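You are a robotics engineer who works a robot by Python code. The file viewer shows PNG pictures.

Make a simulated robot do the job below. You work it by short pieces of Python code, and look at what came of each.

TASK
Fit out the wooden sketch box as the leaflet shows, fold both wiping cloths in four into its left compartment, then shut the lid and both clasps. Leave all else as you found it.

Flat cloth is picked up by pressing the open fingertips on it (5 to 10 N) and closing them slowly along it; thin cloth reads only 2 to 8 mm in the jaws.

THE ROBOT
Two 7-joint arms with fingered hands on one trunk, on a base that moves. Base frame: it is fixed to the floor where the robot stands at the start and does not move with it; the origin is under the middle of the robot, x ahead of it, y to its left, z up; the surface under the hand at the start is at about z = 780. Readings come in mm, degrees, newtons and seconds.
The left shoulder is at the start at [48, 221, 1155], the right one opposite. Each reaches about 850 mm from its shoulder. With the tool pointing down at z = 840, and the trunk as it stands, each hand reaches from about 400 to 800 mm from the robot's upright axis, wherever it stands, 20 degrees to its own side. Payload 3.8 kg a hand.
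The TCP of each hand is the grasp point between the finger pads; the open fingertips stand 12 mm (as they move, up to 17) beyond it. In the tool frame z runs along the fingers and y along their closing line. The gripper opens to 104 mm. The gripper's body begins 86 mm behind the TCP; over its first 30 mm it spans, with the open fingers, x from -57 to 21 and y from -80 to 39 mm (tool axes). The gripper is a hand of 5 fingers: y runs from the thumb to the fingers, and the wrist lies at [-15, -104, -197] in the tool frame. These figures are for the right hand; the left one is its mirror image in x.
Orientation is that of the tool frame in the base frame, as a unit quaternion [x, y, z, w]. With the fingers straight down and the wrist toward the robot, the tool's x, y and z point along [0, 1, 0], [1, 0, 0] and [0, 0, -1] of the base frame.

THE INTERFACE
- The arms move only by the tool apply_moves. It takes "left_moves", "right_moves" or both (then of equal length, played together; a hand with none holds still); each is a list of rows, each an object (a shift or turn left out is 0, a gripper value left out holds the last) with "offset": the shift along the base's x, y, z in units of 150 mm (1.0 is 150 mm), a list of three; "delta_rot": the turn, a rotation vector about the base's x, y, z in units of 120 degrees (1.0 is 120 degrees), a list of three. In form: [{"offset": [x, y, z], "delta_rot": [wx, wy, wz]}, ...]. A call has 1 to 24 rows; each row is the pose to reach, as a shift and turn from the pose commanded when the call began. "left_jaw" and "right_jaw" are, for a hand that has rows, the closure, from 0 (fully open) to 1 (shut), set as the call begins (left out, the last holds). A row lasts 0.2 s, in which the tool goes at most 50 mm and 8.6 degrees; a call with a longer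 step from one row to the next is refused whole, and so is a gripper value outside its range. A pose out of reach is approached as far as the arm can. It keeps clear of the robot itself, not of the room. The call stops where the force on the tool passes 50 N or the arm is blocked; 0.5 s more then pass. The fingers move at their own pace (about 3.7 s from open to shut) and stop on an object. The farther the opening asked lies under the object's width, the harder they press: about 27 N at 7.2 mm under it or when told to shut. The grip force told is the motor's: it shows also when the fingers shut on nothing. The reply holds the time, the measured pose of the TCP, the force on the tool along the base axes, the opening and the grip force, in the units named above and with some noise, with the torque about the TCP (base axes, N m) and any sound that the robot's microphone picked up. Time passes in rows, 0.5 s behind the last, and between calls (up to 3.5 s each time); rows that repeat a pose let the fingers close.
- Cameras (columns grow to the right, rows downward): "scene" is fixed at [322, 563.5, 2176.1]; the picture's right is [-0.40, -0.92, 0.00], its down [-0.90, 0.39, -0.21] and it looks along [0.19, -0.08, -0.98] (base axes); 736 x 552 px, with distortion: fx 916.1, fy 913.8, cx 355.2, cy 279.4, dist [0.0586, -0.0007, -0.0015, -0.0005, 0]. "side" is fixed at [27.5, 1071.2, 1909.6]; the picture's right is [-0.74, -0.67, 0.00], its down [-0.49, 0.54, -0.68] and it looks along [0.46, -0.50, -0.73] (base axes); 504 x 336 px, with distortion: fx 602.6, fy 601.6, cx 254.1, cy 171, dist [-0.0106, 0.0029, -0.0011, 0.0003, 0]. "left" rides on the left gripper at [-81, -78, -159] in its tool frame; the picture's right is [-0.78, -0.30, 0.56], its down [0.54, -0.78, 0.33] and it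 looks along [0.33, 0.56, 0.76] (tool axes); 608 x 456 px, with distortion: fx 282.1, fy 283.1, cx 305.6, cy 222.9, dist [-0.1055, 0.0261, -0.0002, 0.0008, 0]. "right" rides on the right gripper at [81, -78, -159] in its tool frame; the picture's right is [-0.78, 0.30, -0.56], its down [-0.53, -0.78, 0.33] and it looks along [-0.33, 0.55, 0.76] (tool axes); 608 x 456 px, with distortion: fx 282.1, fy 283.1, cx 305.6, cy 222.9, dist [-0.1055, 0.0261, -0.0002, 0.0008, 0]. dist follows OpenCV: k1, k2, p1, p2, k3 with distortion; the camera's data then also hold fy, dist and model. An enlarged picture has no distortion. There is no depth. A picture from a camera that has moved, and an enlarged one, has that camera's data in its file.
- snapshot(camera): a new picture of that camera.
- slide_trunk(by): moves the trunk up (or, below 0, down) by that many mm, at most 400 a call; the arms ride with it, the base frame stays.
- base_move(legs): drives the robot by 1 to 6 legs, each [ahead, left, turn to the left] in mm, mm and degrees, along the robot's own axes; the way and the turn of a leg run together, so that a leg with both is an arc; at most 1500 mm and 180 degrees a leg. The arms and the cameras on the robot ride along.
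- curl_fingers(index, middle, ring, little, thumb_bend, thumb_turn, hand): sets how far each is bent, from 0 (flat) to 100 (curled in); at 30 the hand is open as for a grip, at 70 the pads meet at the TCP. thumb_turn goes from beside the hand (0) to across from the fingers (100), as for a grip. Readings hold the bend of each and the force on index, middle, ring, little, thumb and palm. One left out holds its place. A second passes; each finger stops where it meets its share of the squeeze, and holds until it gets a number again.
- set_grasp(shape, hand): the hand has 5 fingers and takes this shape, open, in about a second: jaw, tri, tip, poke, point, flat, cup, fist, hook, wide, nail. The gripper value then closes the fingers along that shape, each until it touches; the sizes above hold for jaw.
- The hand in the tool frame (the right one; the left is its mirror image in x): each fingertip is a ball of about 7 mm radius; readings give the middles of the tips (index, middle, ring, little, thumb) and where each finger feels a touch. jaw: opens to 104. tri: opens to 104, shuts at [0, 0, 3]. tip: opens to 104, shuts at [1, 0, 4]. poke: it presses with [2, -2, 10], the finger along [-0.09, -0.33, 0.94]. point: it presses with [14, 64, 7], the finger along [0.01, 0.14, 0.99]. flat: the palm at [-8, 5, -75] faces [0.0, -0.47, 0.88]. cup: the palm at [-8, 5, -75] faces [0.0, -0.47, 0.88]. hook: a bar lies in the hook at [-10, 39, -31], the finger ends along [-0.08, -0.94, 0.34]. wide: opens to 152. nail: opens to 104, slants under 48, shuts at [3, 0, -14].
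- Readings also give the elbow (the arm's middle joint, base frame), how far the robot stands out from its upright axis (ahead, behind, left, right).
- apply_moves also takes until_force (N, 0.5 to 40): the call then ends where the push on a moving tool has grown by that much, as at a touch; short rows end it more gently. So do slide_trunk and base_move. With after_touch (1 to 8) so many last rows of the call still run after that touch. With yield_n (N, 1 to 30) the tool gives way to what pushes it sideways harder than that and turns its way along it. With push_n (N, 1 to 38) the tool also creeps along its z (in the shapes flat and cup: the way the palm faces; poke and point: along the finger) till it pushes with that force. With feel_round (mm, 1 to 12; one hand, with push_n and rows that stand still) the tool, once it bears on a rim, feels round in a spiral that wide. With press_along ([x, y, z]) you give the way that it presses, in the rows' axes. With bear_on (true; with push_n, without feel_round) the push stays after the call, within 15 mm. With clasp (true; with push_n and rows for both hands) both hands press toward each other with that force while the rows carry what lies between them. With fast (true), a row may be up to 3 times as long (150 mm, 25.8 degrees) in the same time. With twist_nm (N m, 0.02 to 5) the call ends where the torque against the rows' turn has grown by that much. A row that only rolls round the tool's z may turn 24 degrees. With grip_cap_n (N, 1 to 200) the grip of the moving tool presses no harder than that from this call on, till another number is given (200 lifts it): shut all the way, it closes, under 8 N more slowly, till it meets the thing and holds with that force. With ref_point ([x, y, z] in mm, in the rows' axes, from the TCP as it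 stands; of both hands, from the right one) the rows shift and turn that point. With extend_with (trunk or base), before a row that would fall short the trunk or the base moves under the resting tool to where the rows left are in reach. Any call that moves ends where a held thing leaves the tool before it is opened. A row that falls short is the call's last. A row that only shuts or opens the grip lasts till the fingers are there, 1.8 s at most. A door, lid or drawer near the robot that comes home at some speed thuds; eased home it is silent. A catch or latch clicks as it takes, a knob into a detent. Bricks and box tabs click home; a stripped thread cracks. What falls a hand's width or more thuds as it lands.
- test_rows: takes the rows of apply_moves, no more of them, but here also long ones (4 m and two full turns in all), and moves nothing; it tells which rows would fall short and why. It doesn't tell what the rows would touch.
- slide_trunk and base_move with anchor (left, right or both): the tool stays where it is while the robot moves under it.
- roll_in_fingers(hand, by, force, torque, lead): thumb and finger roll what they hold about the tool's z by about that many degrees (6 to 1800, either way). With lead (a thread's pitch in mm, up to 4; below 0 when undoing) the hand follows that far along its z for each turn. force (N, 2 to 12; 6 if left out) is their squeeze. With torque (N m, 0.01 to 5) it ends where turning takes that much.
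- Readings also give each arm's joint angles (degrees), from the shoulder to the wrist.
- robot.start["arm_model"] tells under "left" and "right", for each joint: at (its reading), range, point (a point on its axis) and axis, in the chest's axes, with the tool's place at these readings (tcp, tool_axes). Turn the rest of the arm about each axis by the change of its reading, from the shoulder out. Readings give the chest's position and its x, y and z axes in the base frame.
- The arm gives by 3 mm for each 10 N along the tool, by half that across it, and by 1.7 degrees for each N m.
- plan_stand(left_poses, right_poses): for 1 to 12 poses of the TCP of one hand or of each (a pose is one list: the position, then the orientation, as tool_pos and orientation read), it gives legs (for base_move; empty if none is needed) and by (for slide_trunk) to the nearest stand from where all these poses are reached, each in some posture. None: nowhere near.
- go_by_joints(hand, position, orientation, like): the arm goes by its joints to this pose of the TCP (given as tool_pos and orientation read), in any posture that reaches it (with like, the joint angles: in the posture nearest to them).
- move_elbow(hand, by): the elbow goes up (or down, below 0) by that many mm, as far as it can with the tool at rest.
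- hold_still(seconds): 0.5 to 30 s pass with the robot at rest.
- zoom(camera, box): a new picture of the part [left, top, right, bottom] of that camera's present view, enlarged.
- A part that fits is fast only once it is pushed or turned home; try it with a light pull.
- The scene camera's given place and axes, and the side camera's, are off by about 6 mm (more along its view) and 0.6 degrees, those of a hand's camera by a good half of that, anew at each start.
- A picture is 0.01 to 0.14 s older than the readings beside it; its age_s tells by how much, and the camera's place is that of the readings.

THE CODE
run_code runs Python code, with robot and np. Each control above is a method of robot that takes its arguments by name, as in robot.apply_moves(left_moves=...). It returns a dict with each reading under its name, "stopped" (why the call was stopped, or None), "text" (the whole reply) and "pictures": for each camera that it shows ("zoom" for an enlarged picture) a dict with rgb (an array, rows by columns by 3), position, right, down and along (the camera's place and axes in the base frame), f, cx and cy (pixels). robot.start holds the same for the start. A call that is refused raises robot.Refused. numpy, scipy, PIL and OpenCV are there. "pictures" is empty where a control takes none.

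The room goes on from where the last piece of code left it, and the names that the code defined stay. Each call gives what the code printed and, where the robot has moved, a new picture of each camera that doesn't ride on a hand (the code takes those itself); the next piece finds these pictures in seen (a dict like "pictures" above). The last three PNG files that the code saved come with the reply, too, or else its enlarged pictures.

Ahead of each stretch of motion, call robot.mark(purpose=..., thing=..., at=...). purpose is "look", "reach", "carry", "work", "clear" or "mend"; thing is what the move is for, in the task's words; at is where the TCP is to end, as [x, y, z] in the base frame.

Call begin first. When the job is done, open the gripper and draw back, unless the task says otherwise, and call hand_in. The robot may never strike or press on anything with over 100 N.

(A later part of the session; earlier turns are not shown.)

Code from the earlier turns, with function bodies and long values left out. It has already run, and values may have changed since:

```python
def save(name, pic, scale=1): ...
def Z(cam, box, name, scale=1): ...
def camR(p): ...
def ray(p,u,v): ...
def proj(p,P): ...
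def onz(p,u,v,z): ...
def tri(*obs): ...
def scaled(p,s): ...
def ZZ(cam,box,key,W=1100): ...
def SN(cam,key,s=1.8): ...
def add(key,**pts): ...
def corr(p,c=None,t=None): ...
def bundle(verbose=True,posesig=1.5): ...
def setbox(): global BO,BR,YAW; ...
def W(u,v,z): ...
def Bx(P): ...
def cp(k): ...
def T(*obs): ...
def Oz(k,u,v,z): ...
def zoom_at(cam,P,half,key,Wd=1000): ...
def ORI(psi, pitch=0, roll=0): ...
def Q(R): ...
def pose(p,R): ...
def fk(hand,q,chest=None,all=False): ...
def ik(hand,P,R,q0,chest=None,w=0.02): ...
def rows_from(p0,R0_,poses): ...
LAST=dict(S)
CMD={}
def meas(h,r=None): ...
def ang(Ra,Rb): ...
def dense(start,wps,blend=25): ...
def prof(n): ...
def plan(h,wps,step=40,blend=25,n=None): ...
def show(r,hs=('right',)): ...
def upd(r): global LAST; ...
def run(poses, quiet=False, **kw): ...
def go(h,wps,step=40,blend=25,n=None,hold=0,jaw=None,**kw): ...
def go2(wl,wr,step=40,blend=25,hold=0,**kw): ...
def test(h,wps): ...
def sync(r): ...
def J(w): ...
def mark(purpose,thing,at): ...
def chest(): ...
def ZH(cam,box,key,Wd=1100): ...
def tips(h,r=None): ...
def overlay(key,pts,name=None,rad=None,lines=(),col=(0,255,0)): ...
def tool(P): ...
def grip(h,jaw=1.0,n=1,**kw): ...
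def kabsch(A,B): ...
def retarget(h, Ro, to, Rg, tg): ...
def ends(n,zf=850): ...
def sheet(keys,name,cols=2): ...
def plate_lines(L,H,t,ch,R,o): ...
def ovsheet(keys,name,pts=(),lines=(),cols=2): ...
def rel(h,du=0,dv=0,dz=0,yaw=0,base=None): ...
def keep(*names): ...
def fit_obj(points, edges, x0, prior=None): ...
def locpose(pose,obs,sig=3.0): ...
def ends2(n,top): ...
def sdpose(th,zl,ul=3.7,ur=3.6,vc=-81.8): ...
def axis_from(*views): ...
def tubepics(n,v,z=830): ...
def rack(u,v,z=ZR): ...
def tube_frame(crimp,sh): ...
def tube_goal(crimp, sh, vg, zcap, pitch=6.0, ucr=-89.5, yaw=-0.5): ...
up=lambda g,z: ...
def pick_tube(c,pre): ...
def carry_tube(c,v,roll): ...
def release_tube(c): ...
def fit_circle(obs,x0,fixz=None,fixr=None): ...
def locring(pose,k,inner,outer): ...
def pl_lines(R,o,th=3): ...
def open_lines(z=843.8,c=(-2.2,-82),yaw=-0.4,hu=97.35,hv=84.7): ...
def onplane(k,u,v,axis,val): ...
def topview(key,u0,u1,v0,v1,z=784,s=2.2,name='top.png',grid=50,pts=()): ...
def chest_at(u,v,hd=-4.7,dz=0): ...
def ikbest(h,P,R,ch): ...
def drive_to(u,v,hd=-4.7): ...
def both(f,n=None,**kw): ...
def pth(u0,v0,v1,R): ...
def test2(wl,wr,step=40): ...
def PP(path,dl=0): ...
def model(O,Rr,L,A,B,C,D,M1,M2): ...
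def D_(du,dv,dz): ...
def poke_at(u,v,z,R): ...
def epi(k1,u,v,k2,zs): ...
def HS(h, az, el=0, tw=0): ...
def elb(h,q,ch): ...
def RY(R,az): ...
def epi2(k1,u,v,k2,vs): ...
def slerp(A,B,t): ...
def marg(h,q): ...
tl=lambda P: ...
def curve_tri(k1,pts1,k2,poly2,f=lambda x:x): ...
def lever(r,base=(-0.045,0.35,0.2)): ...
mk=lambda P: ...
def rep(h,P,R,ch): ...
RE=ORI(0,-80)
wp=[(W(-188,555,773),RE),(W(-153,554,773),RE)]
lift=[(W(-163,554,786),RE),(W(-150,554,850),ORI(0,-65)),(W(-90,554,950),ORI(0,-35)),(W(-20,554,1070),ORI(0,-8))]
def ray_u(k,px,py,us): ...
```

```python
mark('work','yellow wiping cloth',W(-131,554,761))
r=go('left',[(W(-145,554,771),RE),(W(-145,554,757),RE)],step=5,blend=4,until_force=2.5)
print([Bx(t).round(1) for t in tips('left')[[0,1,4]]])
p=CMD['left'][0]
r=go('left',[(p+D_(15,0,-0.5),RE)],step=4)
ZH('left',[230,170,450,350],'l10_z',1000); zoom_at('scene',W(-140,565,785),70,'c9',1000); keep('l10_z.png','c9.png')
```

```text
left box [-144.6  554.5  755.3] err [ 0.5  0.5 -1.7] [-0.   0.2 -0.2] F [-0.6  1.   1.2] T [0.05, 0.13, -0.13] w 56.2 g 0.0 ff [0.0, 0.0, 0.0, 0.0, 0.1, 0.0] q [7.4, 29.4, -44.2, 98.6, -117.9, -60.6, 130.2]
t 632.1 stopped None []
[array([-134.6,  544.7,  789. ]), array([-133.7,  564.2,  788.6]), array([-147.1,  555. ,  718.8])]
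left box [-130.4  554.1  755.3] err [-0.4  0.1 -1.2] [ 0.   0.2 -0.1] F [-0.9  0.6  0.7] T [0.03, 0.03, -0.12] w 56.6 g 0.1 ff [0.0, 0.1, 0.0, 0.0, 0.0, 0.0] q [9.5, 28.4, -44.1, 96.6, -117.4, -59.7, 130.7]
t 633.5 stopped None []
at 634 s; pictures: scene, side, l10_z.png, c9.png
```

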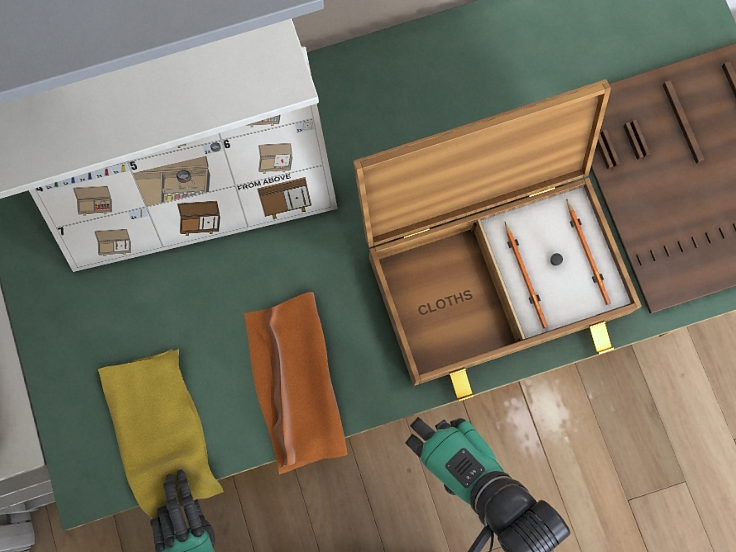

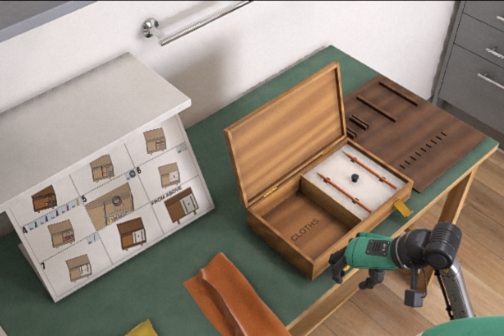

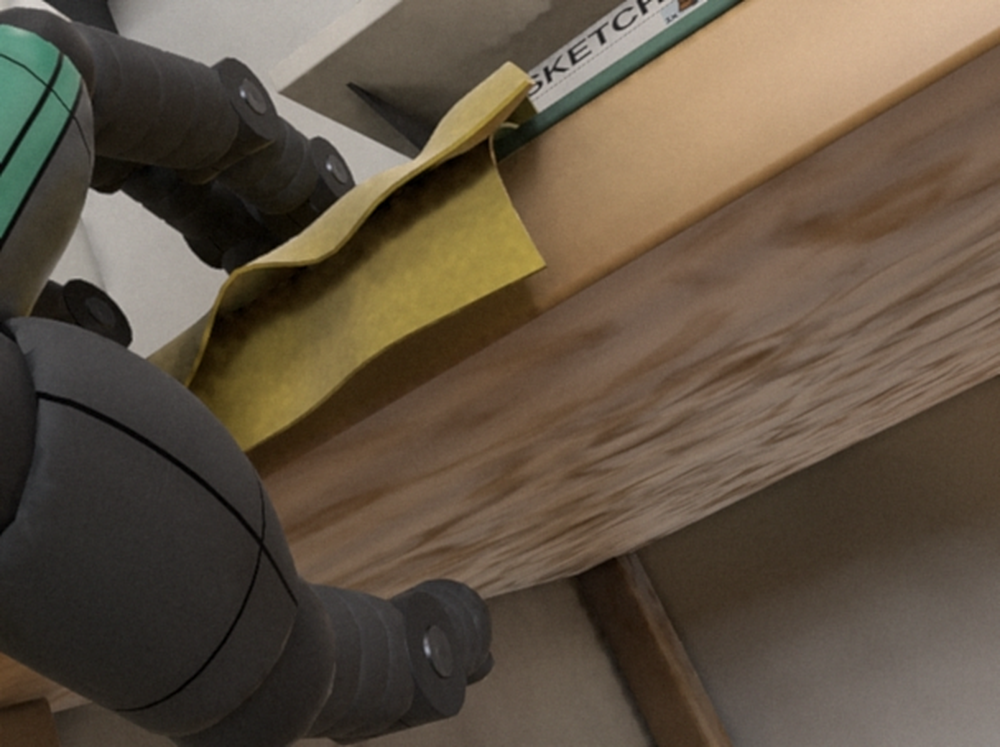

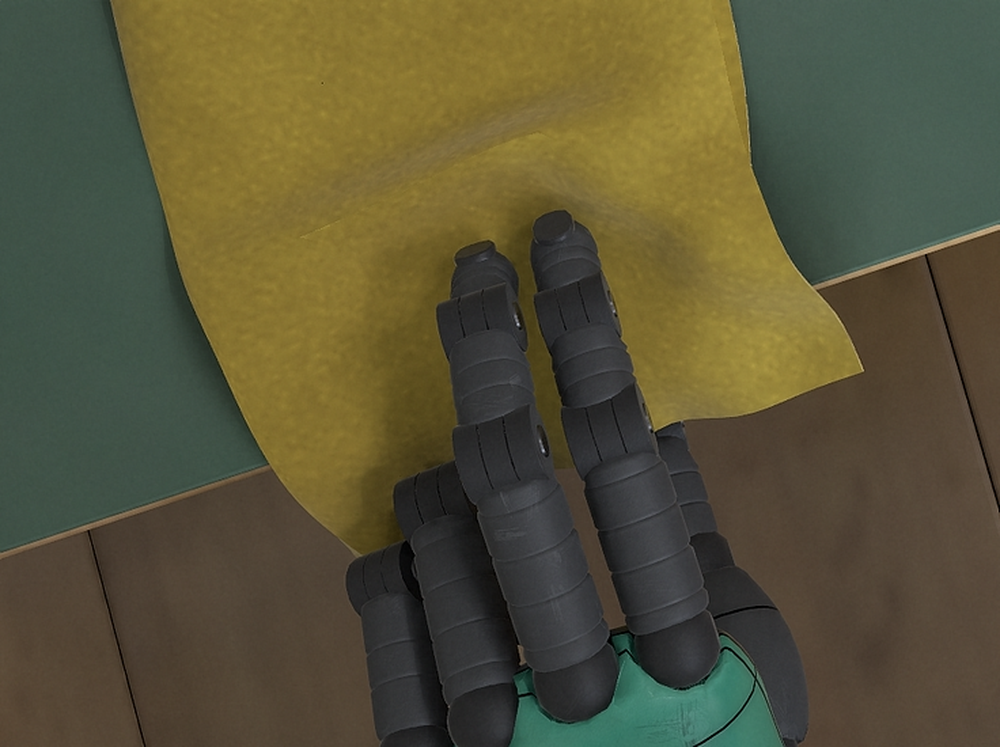

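```python
for nm,p in [('low corner',(545,266)),('low',(380,352)),('low',(320,405)),('low',(250,447)),('top',(235,272)),('top',(320,258))]:
    print(nm,ray_u('l10_z',*p,[-148,-153,-158,-163,-168,-173]))
print('top corner',T(('l10_z',511,62),('c9',863,372)))
SN('left','l11',1.7); keep('l11.png')
```

```text
low corner [array([-148. ,  506.9,  756.8]), array([-153. ,  505.7,  755.2]), array([-158. ,  504.5,  753.5]), array([-163. ,  503.3,  751.9]), array([-168. ,  502.1,  750.3]), array([-173. ,  501. ,  748.6])]
low [array([-148. ,  536.1,  758.9]), array([-153. ,  533.9,  757.2]), array([-158. ,  531.8,  755.5]), array([-163. ,  529.7,  753.8]), array([-168. ,  527.5,  752.1]), array([-173. ,  525.4,  750.4])]
low [array([-148. ,  549.1,  756.7]), array([-153. ,  546.6,  755.1]), array([-158. ,  544. ,  753.4]), array([-163. ,  541.4,  751.8]), array([-168. ,  538.9,  750.2]), array([-173. ,  536.3,  748.5])]
low [array([-148. ,  563.7,  756.8]), array([-153. ,  560.7,  755.2]), array([-158. ,  557.6,  753.6]), array([-163. ,  554.6,  751.9]), array([-168. ,  551.6,  750.3]), array([-173. ,  548.5,  748.6])]
top [array([-148. ,  554.3,  784.5]), array([-153. ,  551.6,  781.9]), array([-158. ,  548.8,  779.4]), array([-163. ,  546.1,  776.9]), array([-168. ,  543.4,  774.3]), array([-173. ,  540.7,  771.8])]
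top [array([-148. ,  538.9,  777.9]), array([-153. ,  536.7,  775.5]), array([-158. ,  534.4,  773.2]), array([-163. ,  532.2,  770.9]), array([-168. ,  530. ,  768.5]), array([-173. ,  527.8,  766.2])]
top corner (array([-162.3,  494. ,  779.8]), [0.1, 0.1])
at 634 s; pictures: l11.png
```

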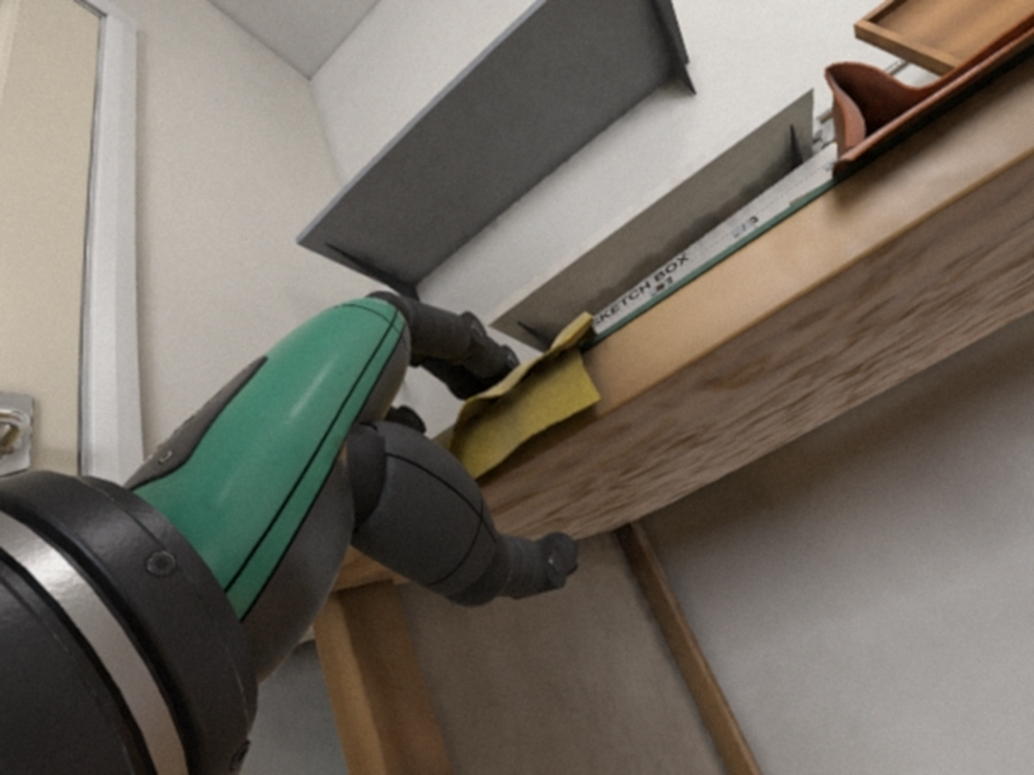

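```python
p=CMD['left'][0]
r=go('left',[(p+D_(-15,0,0),RE)],step=5)
off=Bx(tips('left')[4])-Bx(CMD['left'][0]); print(off)
th=lambda u,z:(W(u-off[0],554,z-off[2]),RE)   # thumb-ball centre (as told) -> TCP
r=go('left',[th(-151,735),th(-152.5,749),th(-158.5,754),th(-163.5,759)],step=5,blend=3,hold=0)
print([Bx(t).round(1) for t in tips('left')[[0,1,4]]])
ZH('left',[230,170,450,350],'l10_z',1000); zoom_at('scene',W(-140,565,785),70,'c9',1000); keep('l10_z.png','c9.png')
```

```text
left box [-144.3  554.1  754.7] err [ 0.7  0.1 -1.8] [ 0.   0.2 -0.1] F [0.2 0.6 2.3] T [0.05, 0.1, -0.13] w 56.2 g 0.0 ff [0.0, 0.0, 0.0, 0.0, 0.1, 0.0] q [7.6, 29.5, -44.4, 98.5, -117.7, -60.7, 130.2]
t 635.0 stopped None []
[ -1.9   0.6 -38.3]
left box [-161.7  554.1  795.2] err [-0.1  0.1 -2.1] [-0.   0.3 -0.2] F [-0.7  1.   0.2] T [0.04, 0.06, -0.15] w 55.8 g 0.0 ff [0.1, 0.0, 0.1, 0.0, 0.0, 0.1] q [2.7, 32.0, -41.4, 109.4, -115.5, -57.3, 124.1]
t 637.9 stopped None []
[array([-151.6,  544.3,  828.8]), array([-151.6,  562.1,  829.3]), array([-164.3,  554.6,  758.7])]
at 638 s; pictures: scene, side, l10_z.png, c9.png
```

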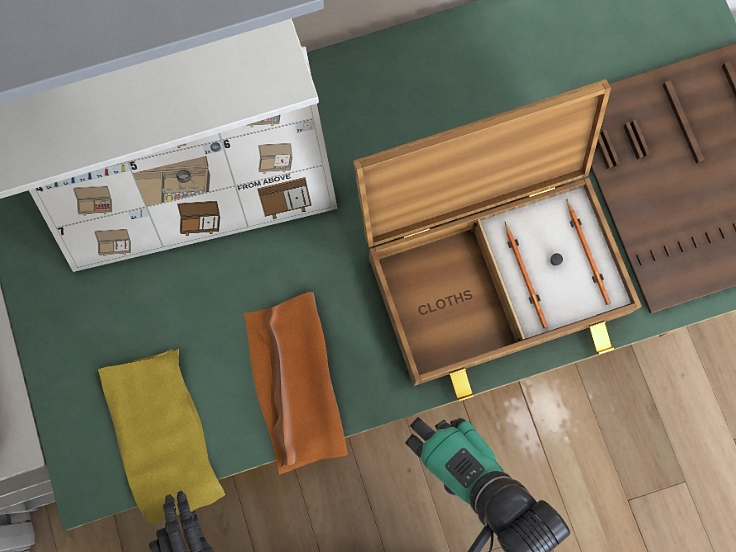

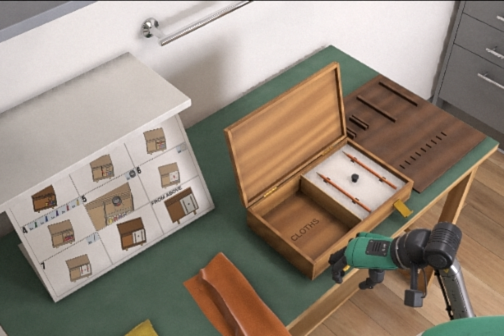

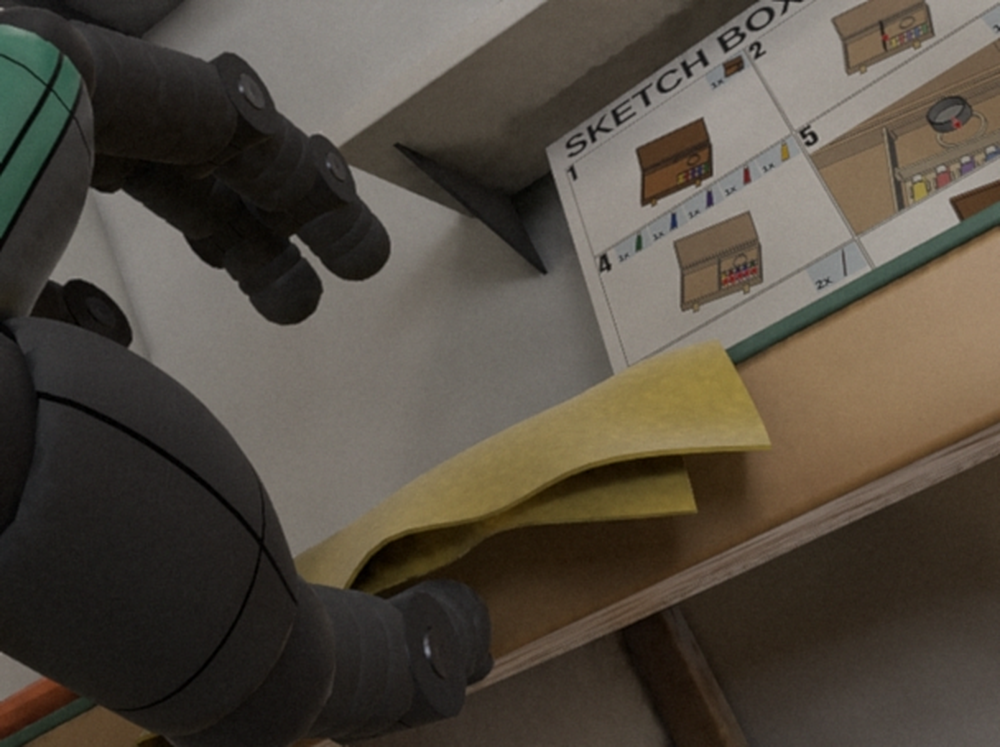

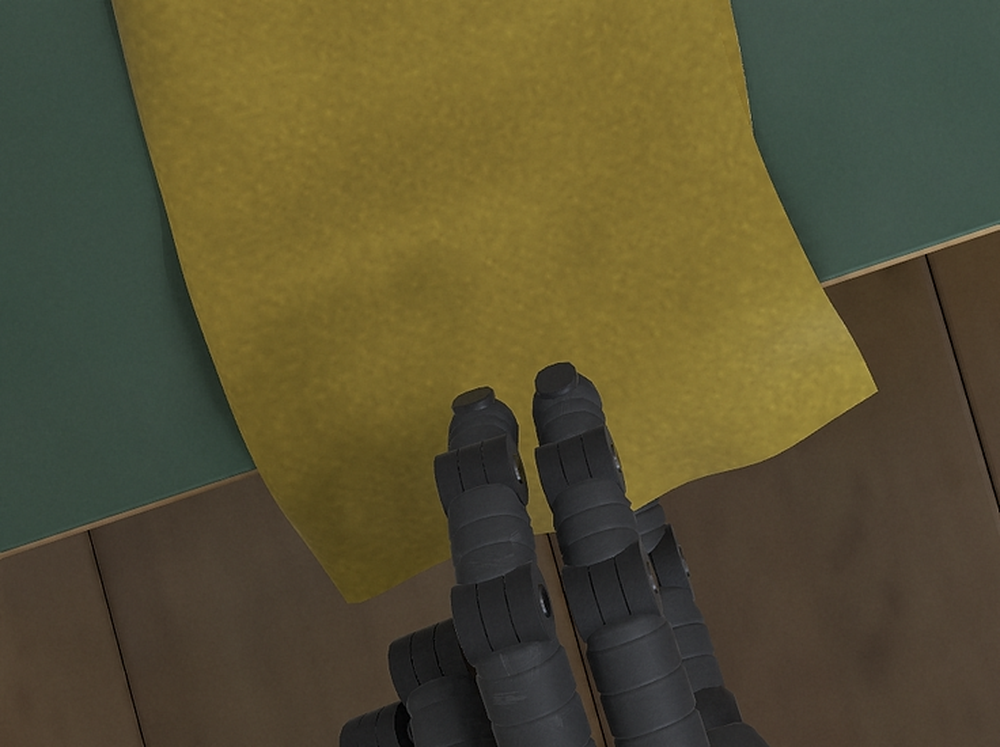

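```python
us=[-163,-164.5,-166,-166.5,-166.5,-166,-165,-164,-163,-163,-163,-163,-163,-163]
r=run({'left':[(W(u,554,797.5),RE) for u in us]},left_jaw=1.0,grip_cap_n=10)
print(r['left_fingertips'])
ZH('left',[230,170,450,350],'l10_z',1000); zoom_at('scene',W(-140,565,785),70,'c9',1000); keep('l10_z.png','c9.png')
```

```text
left box [-162.5  554.6  795.9] err [ 0.5  0.6 -1.6] [-0.   0.2 -0.2] F [-1.   0.4  0.3] T [0.01, 0.09, -0.05] w 0.0 g 10.5 ff [0.0, 0.0, 0.0, 0.1, 0.0, 0.1] q [2.5, 32.2, -41.4, 109.7, -115.4, -57.4, 124.1]
t 641.1 stopped None []
[[-8.0, 1.4, 4.4], [8.2, 2.3, 5.4], [25.4, -6.1, -59.4], [34.8, -8.1, -65.3], [0.9, -10.3, 4.0]]
at 641 s; pictures: scene, side, l10_z.png, c9.png
```

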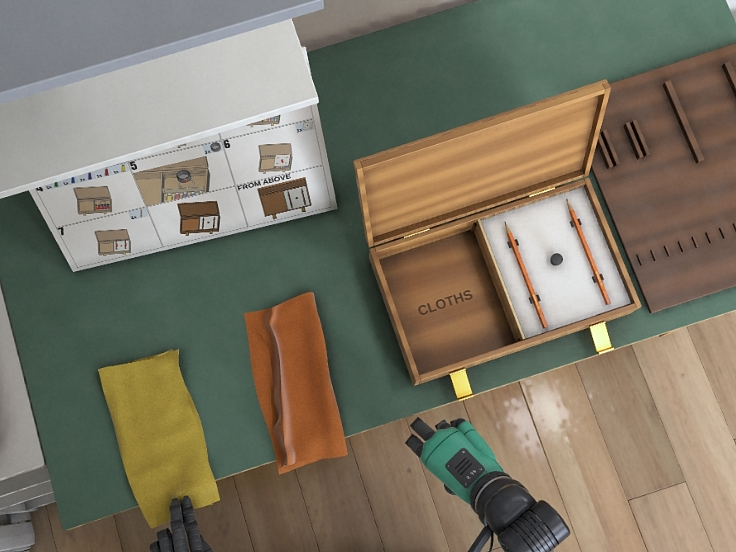

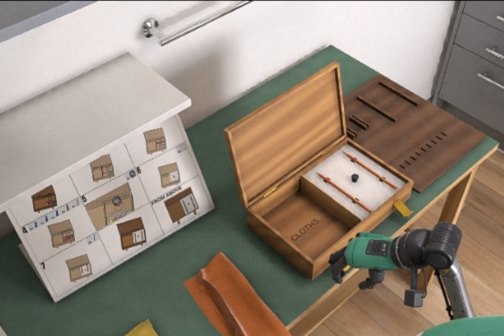

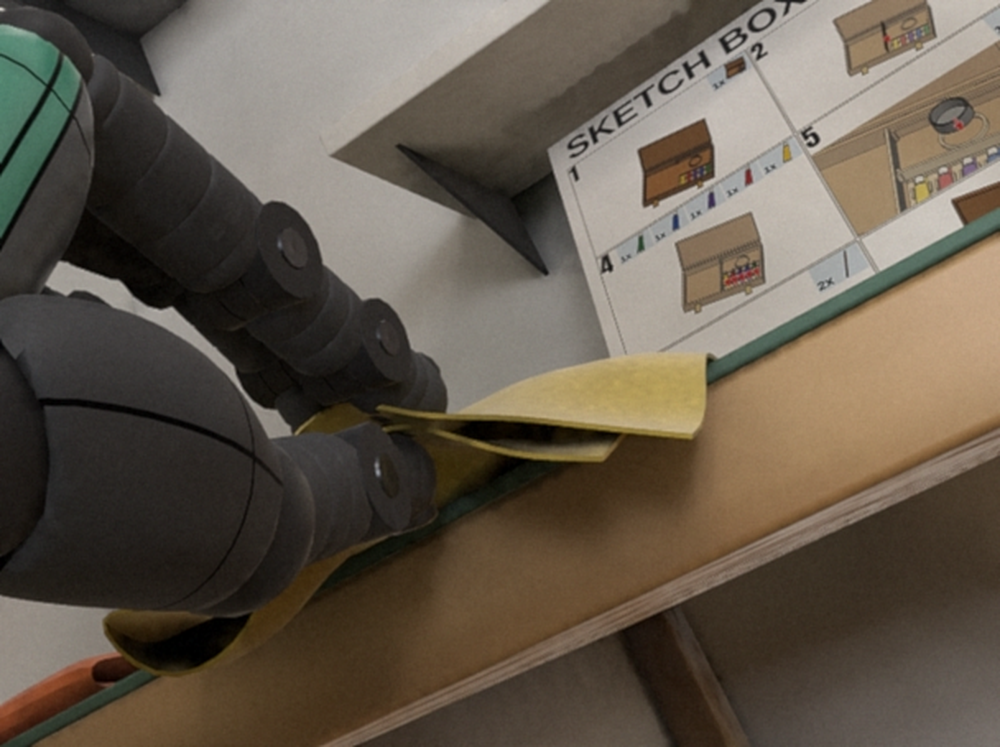

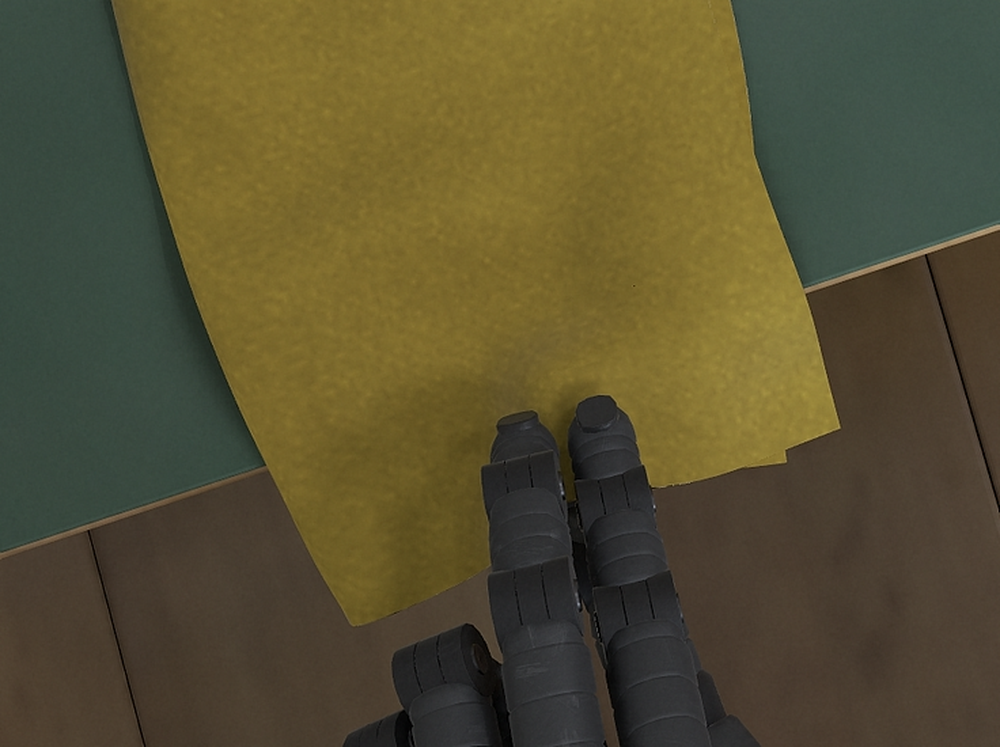

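```python
mark('carry','yellow wiping cloth',W(60,87,1100))
lift=[(W(-150,554,850),ORI(0,-66)),(W(-95,554,950),ORI(0,-38)),(W(-25,554,1040),ORI(0,-14)),(W(0,545,1110),ORI(0,-5))]
test('left',lift)
r=go('left',lift,step=26,hold=2)
print(r['left_fingertips'])
ZH('left',[230,150,510,360],'l10_z',1000); zoom_at('scene',W(0,545,1000),110,'c9',1000); keep('l10_z.png','c9.png')
```

```text
every row is in reach
left fingertips at the last pose, as now bent (base frame): [[556.0, 795.0, 1105.0], [559.0, 811.0, 1103.0], [544.0, 829.0, 1168.0], [544.0, 840.0, 1173.0], [545.0, 805.0, 1104.0]]
left box [   0.7  544.9 1107.4] err [ 0.7 -0.2 -2.6] [-0.  -0.1 -0.2] F [-0.3  0.2  0.3] T [-0.03, 0.0, -0.03] w 0.0 g 10.4 ff [0.1, 0.0, 0.0, 0.0, 0.0, 0.1] q [94.2, 13.1, -32.6, 79.5, 31.0, -106.4, 29.3]
t 645.5 stopped None []
[[-9.3, 2.3, 4.7], [7.1, 3.6, 5.8], [25.2, -4.4, -65.2], [37.0, -5.4, -69.8], [-0.1, -8.2, 3.6]]
at 646 s; pictures: scene, side, l10_z.png, c9.png
```

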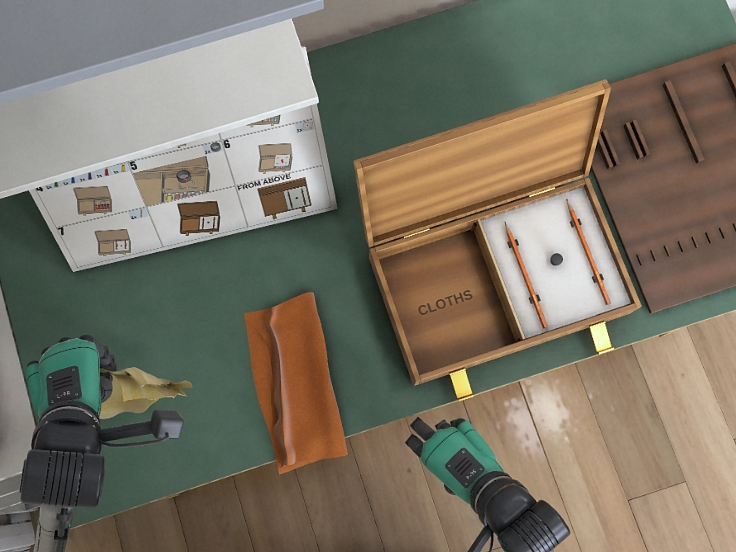

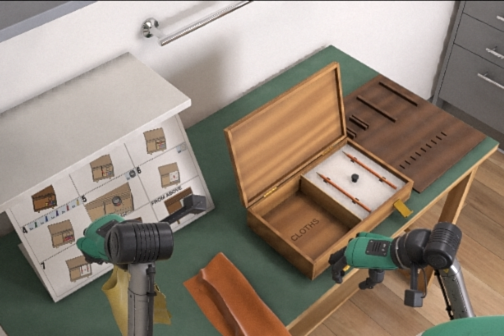

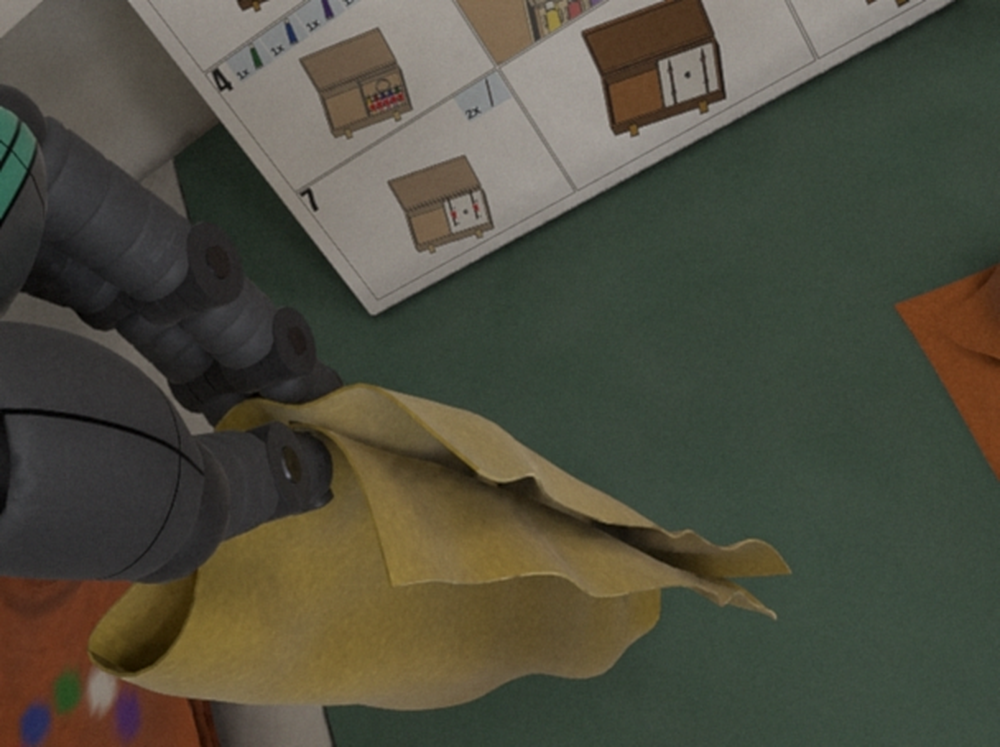

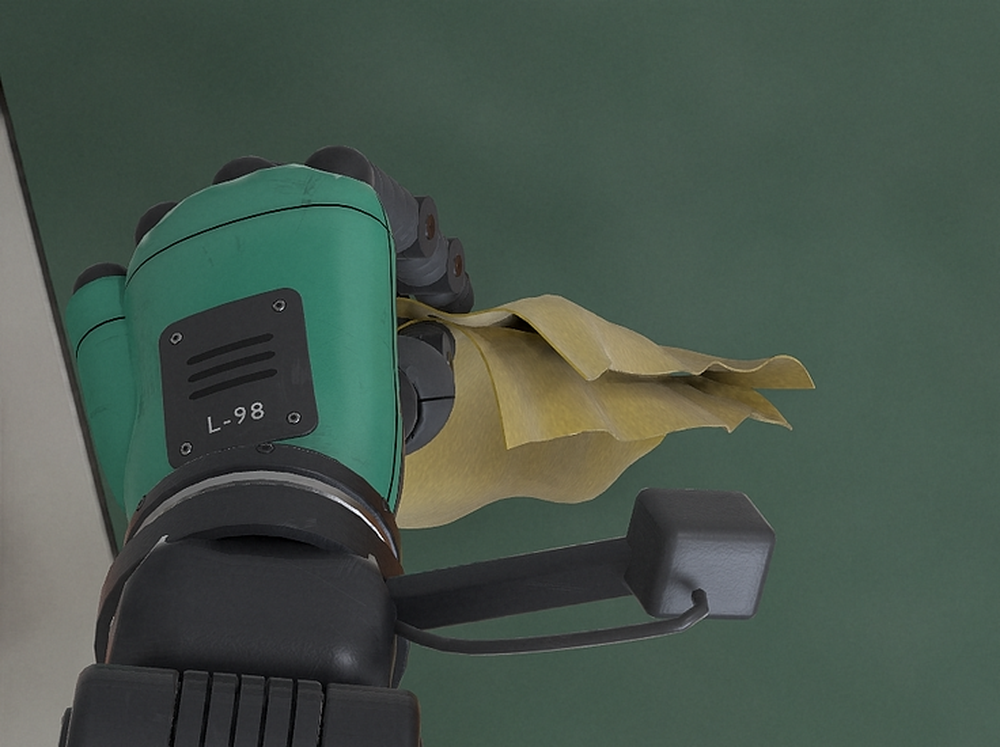

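```python
r=drive_to(-645,105,-4.0)
wp=[(W(45,87,1100),ORI(0,-5))]
test('left',wp+[(W(60,87,1030),ORI(0,-5)),(W(-45,87,915),ORI(0,0)),(W(62,87,808),ORI(0,-20))])
```

```text
leg [   0.1 -326.     0. ]
base [-644.5  109.3    0. ] -3.7 None
left box [   3.7  228.7 1107.7] err [0. 0. 0.] [0. 0. 0.] F [-0.5  1.   0.4] T [-0.13, -0.02, -0.07] w 0.0 g 9.7 ff [0.0, 0.1, 0.1, 0.0, 0.1, 0.0] q [94.1, 13.1, -32.5, 79.6, 30.9, -106.4, 29.3]
right box [-206.1 -128.3  915.8] err [0. 0. 0.] [0. 0. 0.] F [ 0.2 -0.5  0. ] T [0.05, 0.03, 0.05] w 32.0 g 0.1 ff [0.0, 0.0, 0.1, 0.0, 0.0, 0.0] q [23.4, 19.8, 16.2, 143.5, -137.7, 107.9, 172.4]
t 649.2 stopped None []
every row is in reach
left fingertips at the last pose, as now bent (base frame): [[582.0, 331.0, 806.0], [584.0, 347.0, 804.0], [553.0, 367.0, 868.0], [552.0, 379.0, 872.0], [572.0, 341.0, 802.0]]
at 649 s; pictures: scene, side
```

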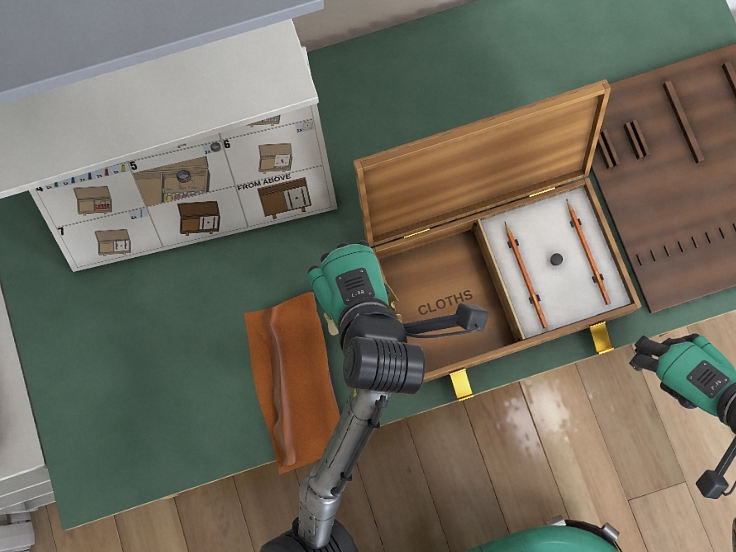

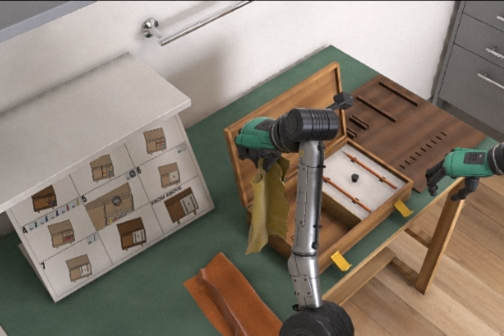

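```python
ZH('left',[230,220,480,400],'l10_z',1100); zoom_at('side',W(0,228,990),85,'s9',1100); keep('l10_z.png','s9.png')
```

```text
at 651 s; pictures: l10_z.png, s9.png
```

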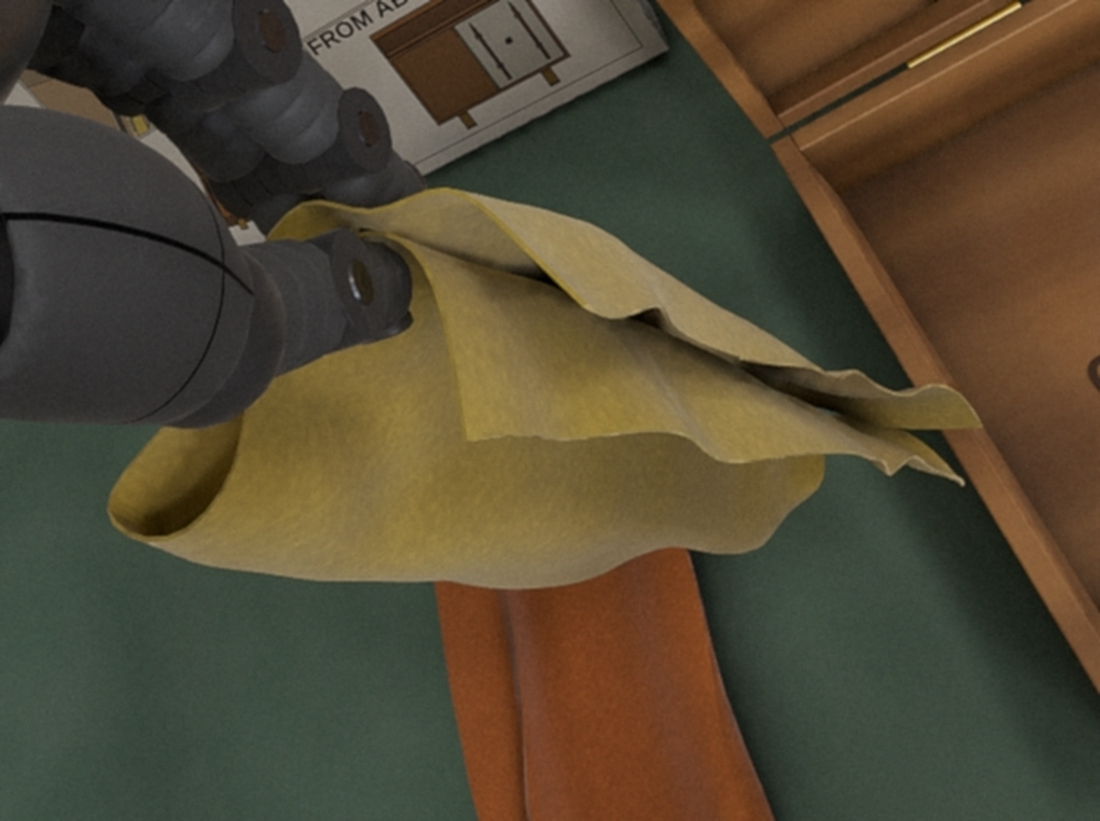

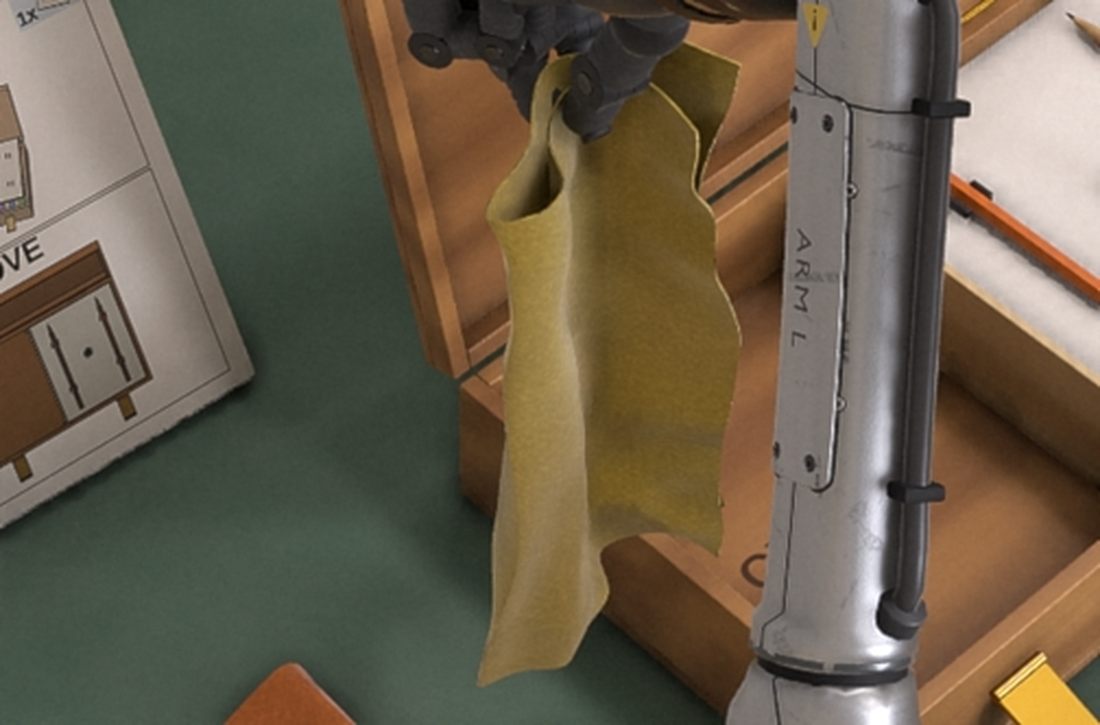

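```python
P0=Bx(meas('left',LAST)[0])
for nm,a,b in [('low inner corner',(964,485),(718,556)),('low outer',(982,428),(722,500)),('top inner',(468,439),(697,135)),('top outer',(590,308),(740,64)),('top crease',(112,510),(490,215))]:
    P,e=T(('l10_z',*a),('s9',*b)); print(nm,(P-P0).round(0),e)
print('crease bottom'); curve_tri('s9',[(478,686),(567,665),(608,595),(602,550),(640,532)],'l10_z',[(560,585),(620,567),(660,549),(730,555),(765,540),(790,510),(822,485),(825,457),(850,440)],lambda P:(P-P0).round(0))
```

```text
low inner corner [ -31.  -50. -234.] [0.8, 0.8]
low outer [ -21.  -63. -224.] [0.2, 0.2]
top inner [-42. -18.   4.] [0.5, 0.5]
top outer [-35. -43.   9.] [0.1, 0.1]
top crease [-26.  47.   5.] [0.7, 0.7]
crease bottom
(478, 686) [ -16.   45. -232.] [0.1, 0.1]
(567, 665) [ -11.   -1. -270.] [0.0, 0.0]
(608, 595) [ -17.  -13. -236.] [0.4, 0.4]
(602, 550) [ -33.    7. -177.] [0.2, 0.2]
(640, 532) [ -23.  -20. -202.] [0.4, 0.4]
at 651 s; pictures: none, as the robot has not moved
```

```python
r=go('left',[(W(50,105,1103),ORI(0,-5)),(W(74,90,1085),ORI(0,-5))],step=20,hold=3)
mark('work','yellow wiping cloth',W(-35,90,918))
r=go('left',[(W(80,90,1028),ORI(0,-5)),(W(55,90,1005),ORI(0,-7)),(W(15,90,964),ORI(0,-10)),(W(-35,90,920),ORI(0,-8))],step=14,blend=15,hold=1)
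print(r['left_fingertips'])
ZH('left',[230,150,510,360],'l10_z',1000); zoom_at('side',W(0,90,850),75,'s9',1000); zoom_at('scene',W(0,90,800),100,'c9',900); keep('l10_z.png','s9.png','c9.png')
```

```text
left box [  73.7   87.9 1085. ] err [-0.4 -2.   0. ] [-0.  -0.1  0.2] F [-0.6  0.2  0.3] T [-0.04, -0.05, -0.01] w 0.0 g 9.8 ff [0.0, 0.0, 0.1, 0.1, 0.0, 0.1] q [114.3, -5.6, -61.8, 37.3, 48.0, -81.8, 37.4]
t 654.6 stopped None []
left box [-35.5  87.8 920.3] err [-0.7 -2.2  0.3] [ 0.2 -0.   0.2] F [-0.5  0.1  0.3] T [-0.02, -0.03, -0.01] w 0.0 g 10.3 ff [0.1, 0.0, 0.0, 0.0, 0.0, 0.1] q [99.7, 19.6, -81.1, 94.0, 44.1, -84.1, 72.2]
t 658.6 stopped None []
[[-9.3, 2.3, 4.7], [7.1, 3.6, 5.8], [25.2, -4.4, -65.2], [37.0, -5.4, -69.8], [-0.1, -8.2, 3.6]]
at 659 s; pictures: scene, side, l10_z.png, s9.png, c9.png
```

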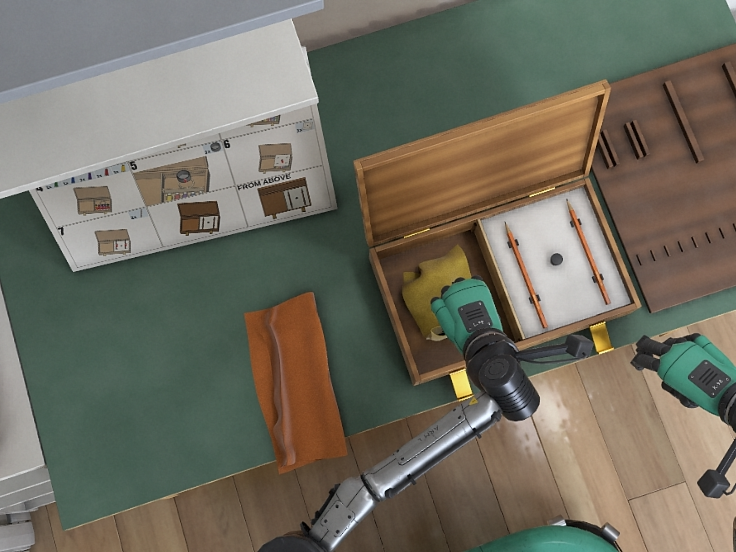

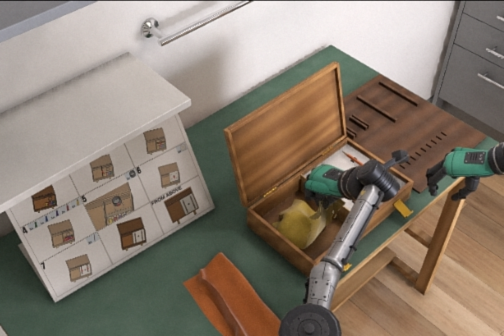

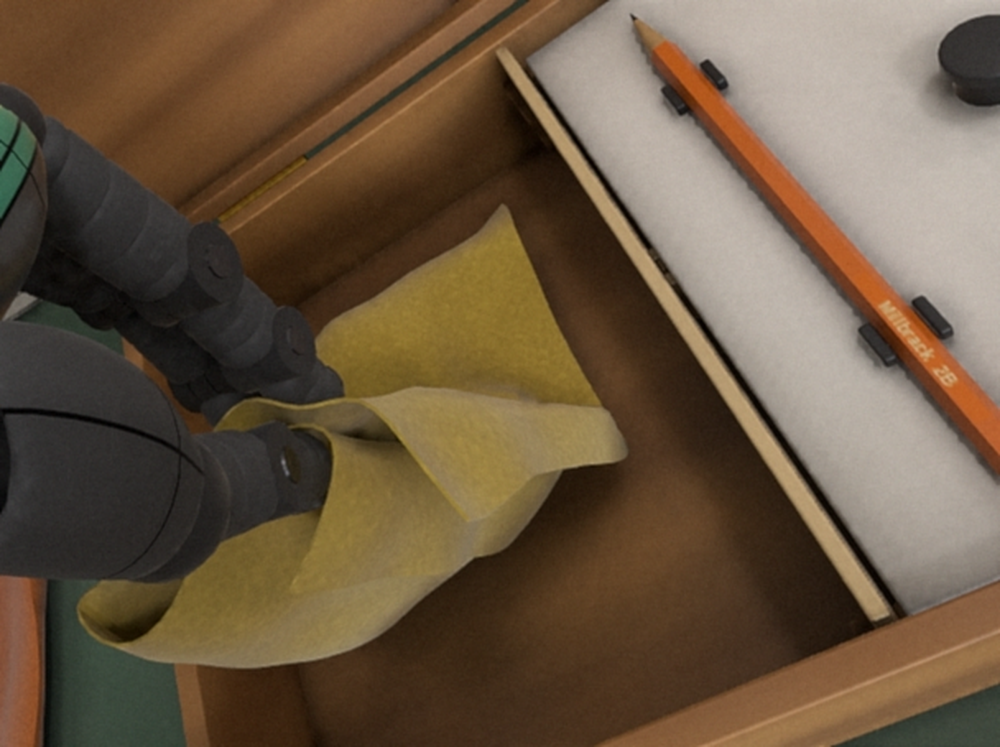

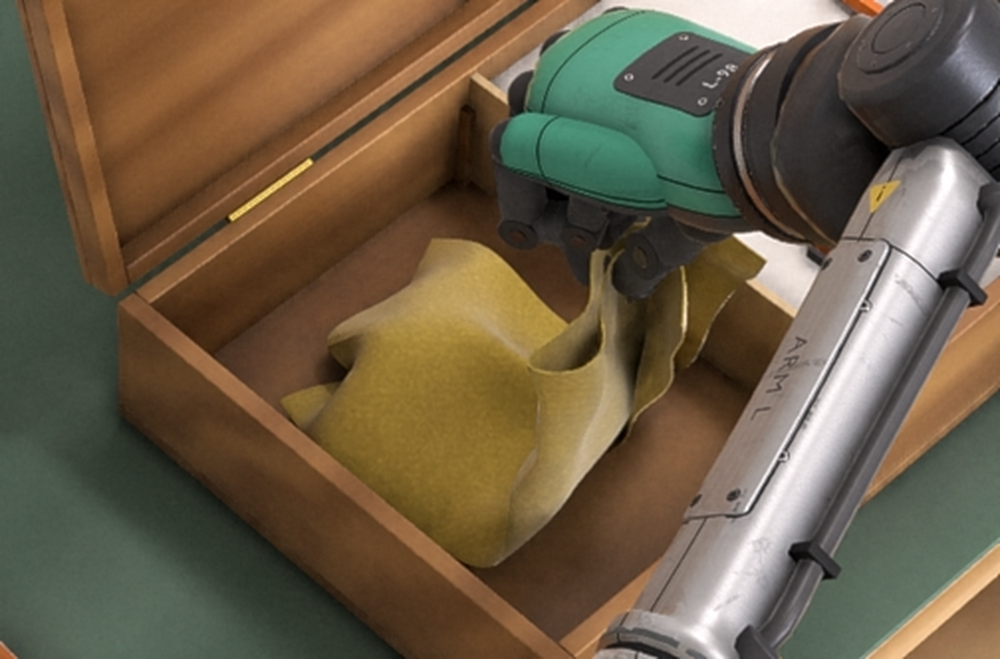

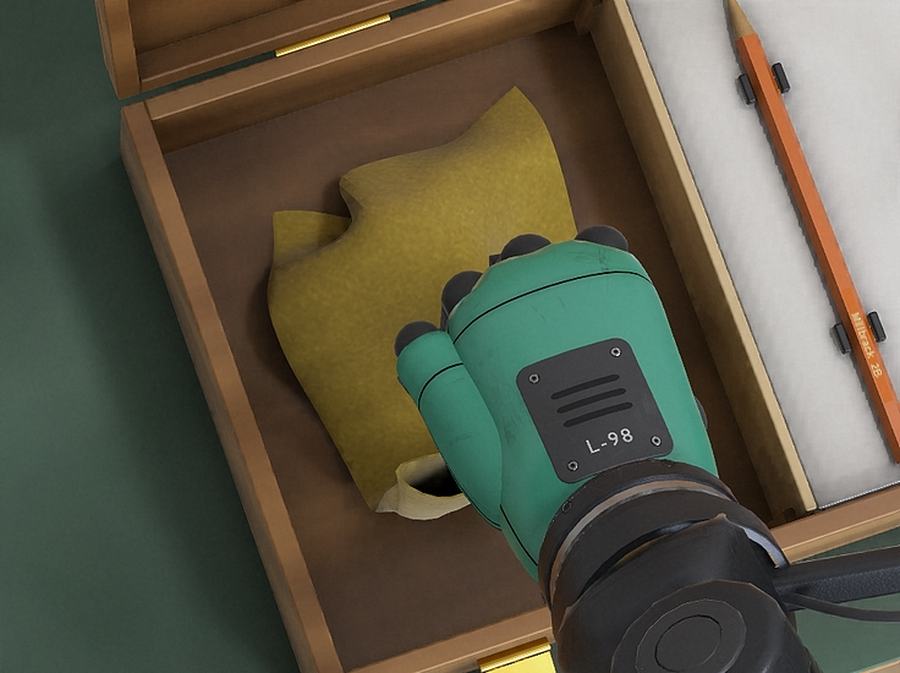

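```python
print('right corner',T(('c9',516,86),('l10_z',503,205),('s9',432,238)))
print('crease corner',T(('c9',274,211),('s9',281,401)))
print('wrinkle',T(('c9',341,182),('s9',329,340)), T(('c9',352,225),('s9',349,372)))
print('bend crease side',T(('c9',372,510),('s9',490,567)))
print('right side',T(('l10_z',626,455),('s9',680,368)))
print('mid edge',T(('c9',455,140),('s9',412,280)))
```

```text
right corner (array([ 77.8,  40.4, 796.3]), [1.5, 1.7, 2.1])
crease corner (array([ 64.7, 131.6, 787.6]), [0.3, 0.3])
wrinkle (array([ 63.9, 108.5, 803.4]), [0.1, 0.1]) (array([ 50.4, 110. , 798.4]), [1.1, 1.1])
bend crease side (array([-44.9, 137.4, 802. ]), [1.3, 1.3])
right side (array([-37.4,  39.6, 824. ]), [3.3, 3.3])
mid edge (array([ 65. ,  65.6, 800.9]), [0.9, 0.9])
at 659 s; pictures: none, as the robot has not moved
```

```python
zoom_at('side',W(55,95,800),36,'s10',1000); zoom_at('scene',W(55,90,800),50,'c10',1000); keep('s10.png','c10.png')
```

```text
at 659 s; pictures: s10.png, c10.png
```

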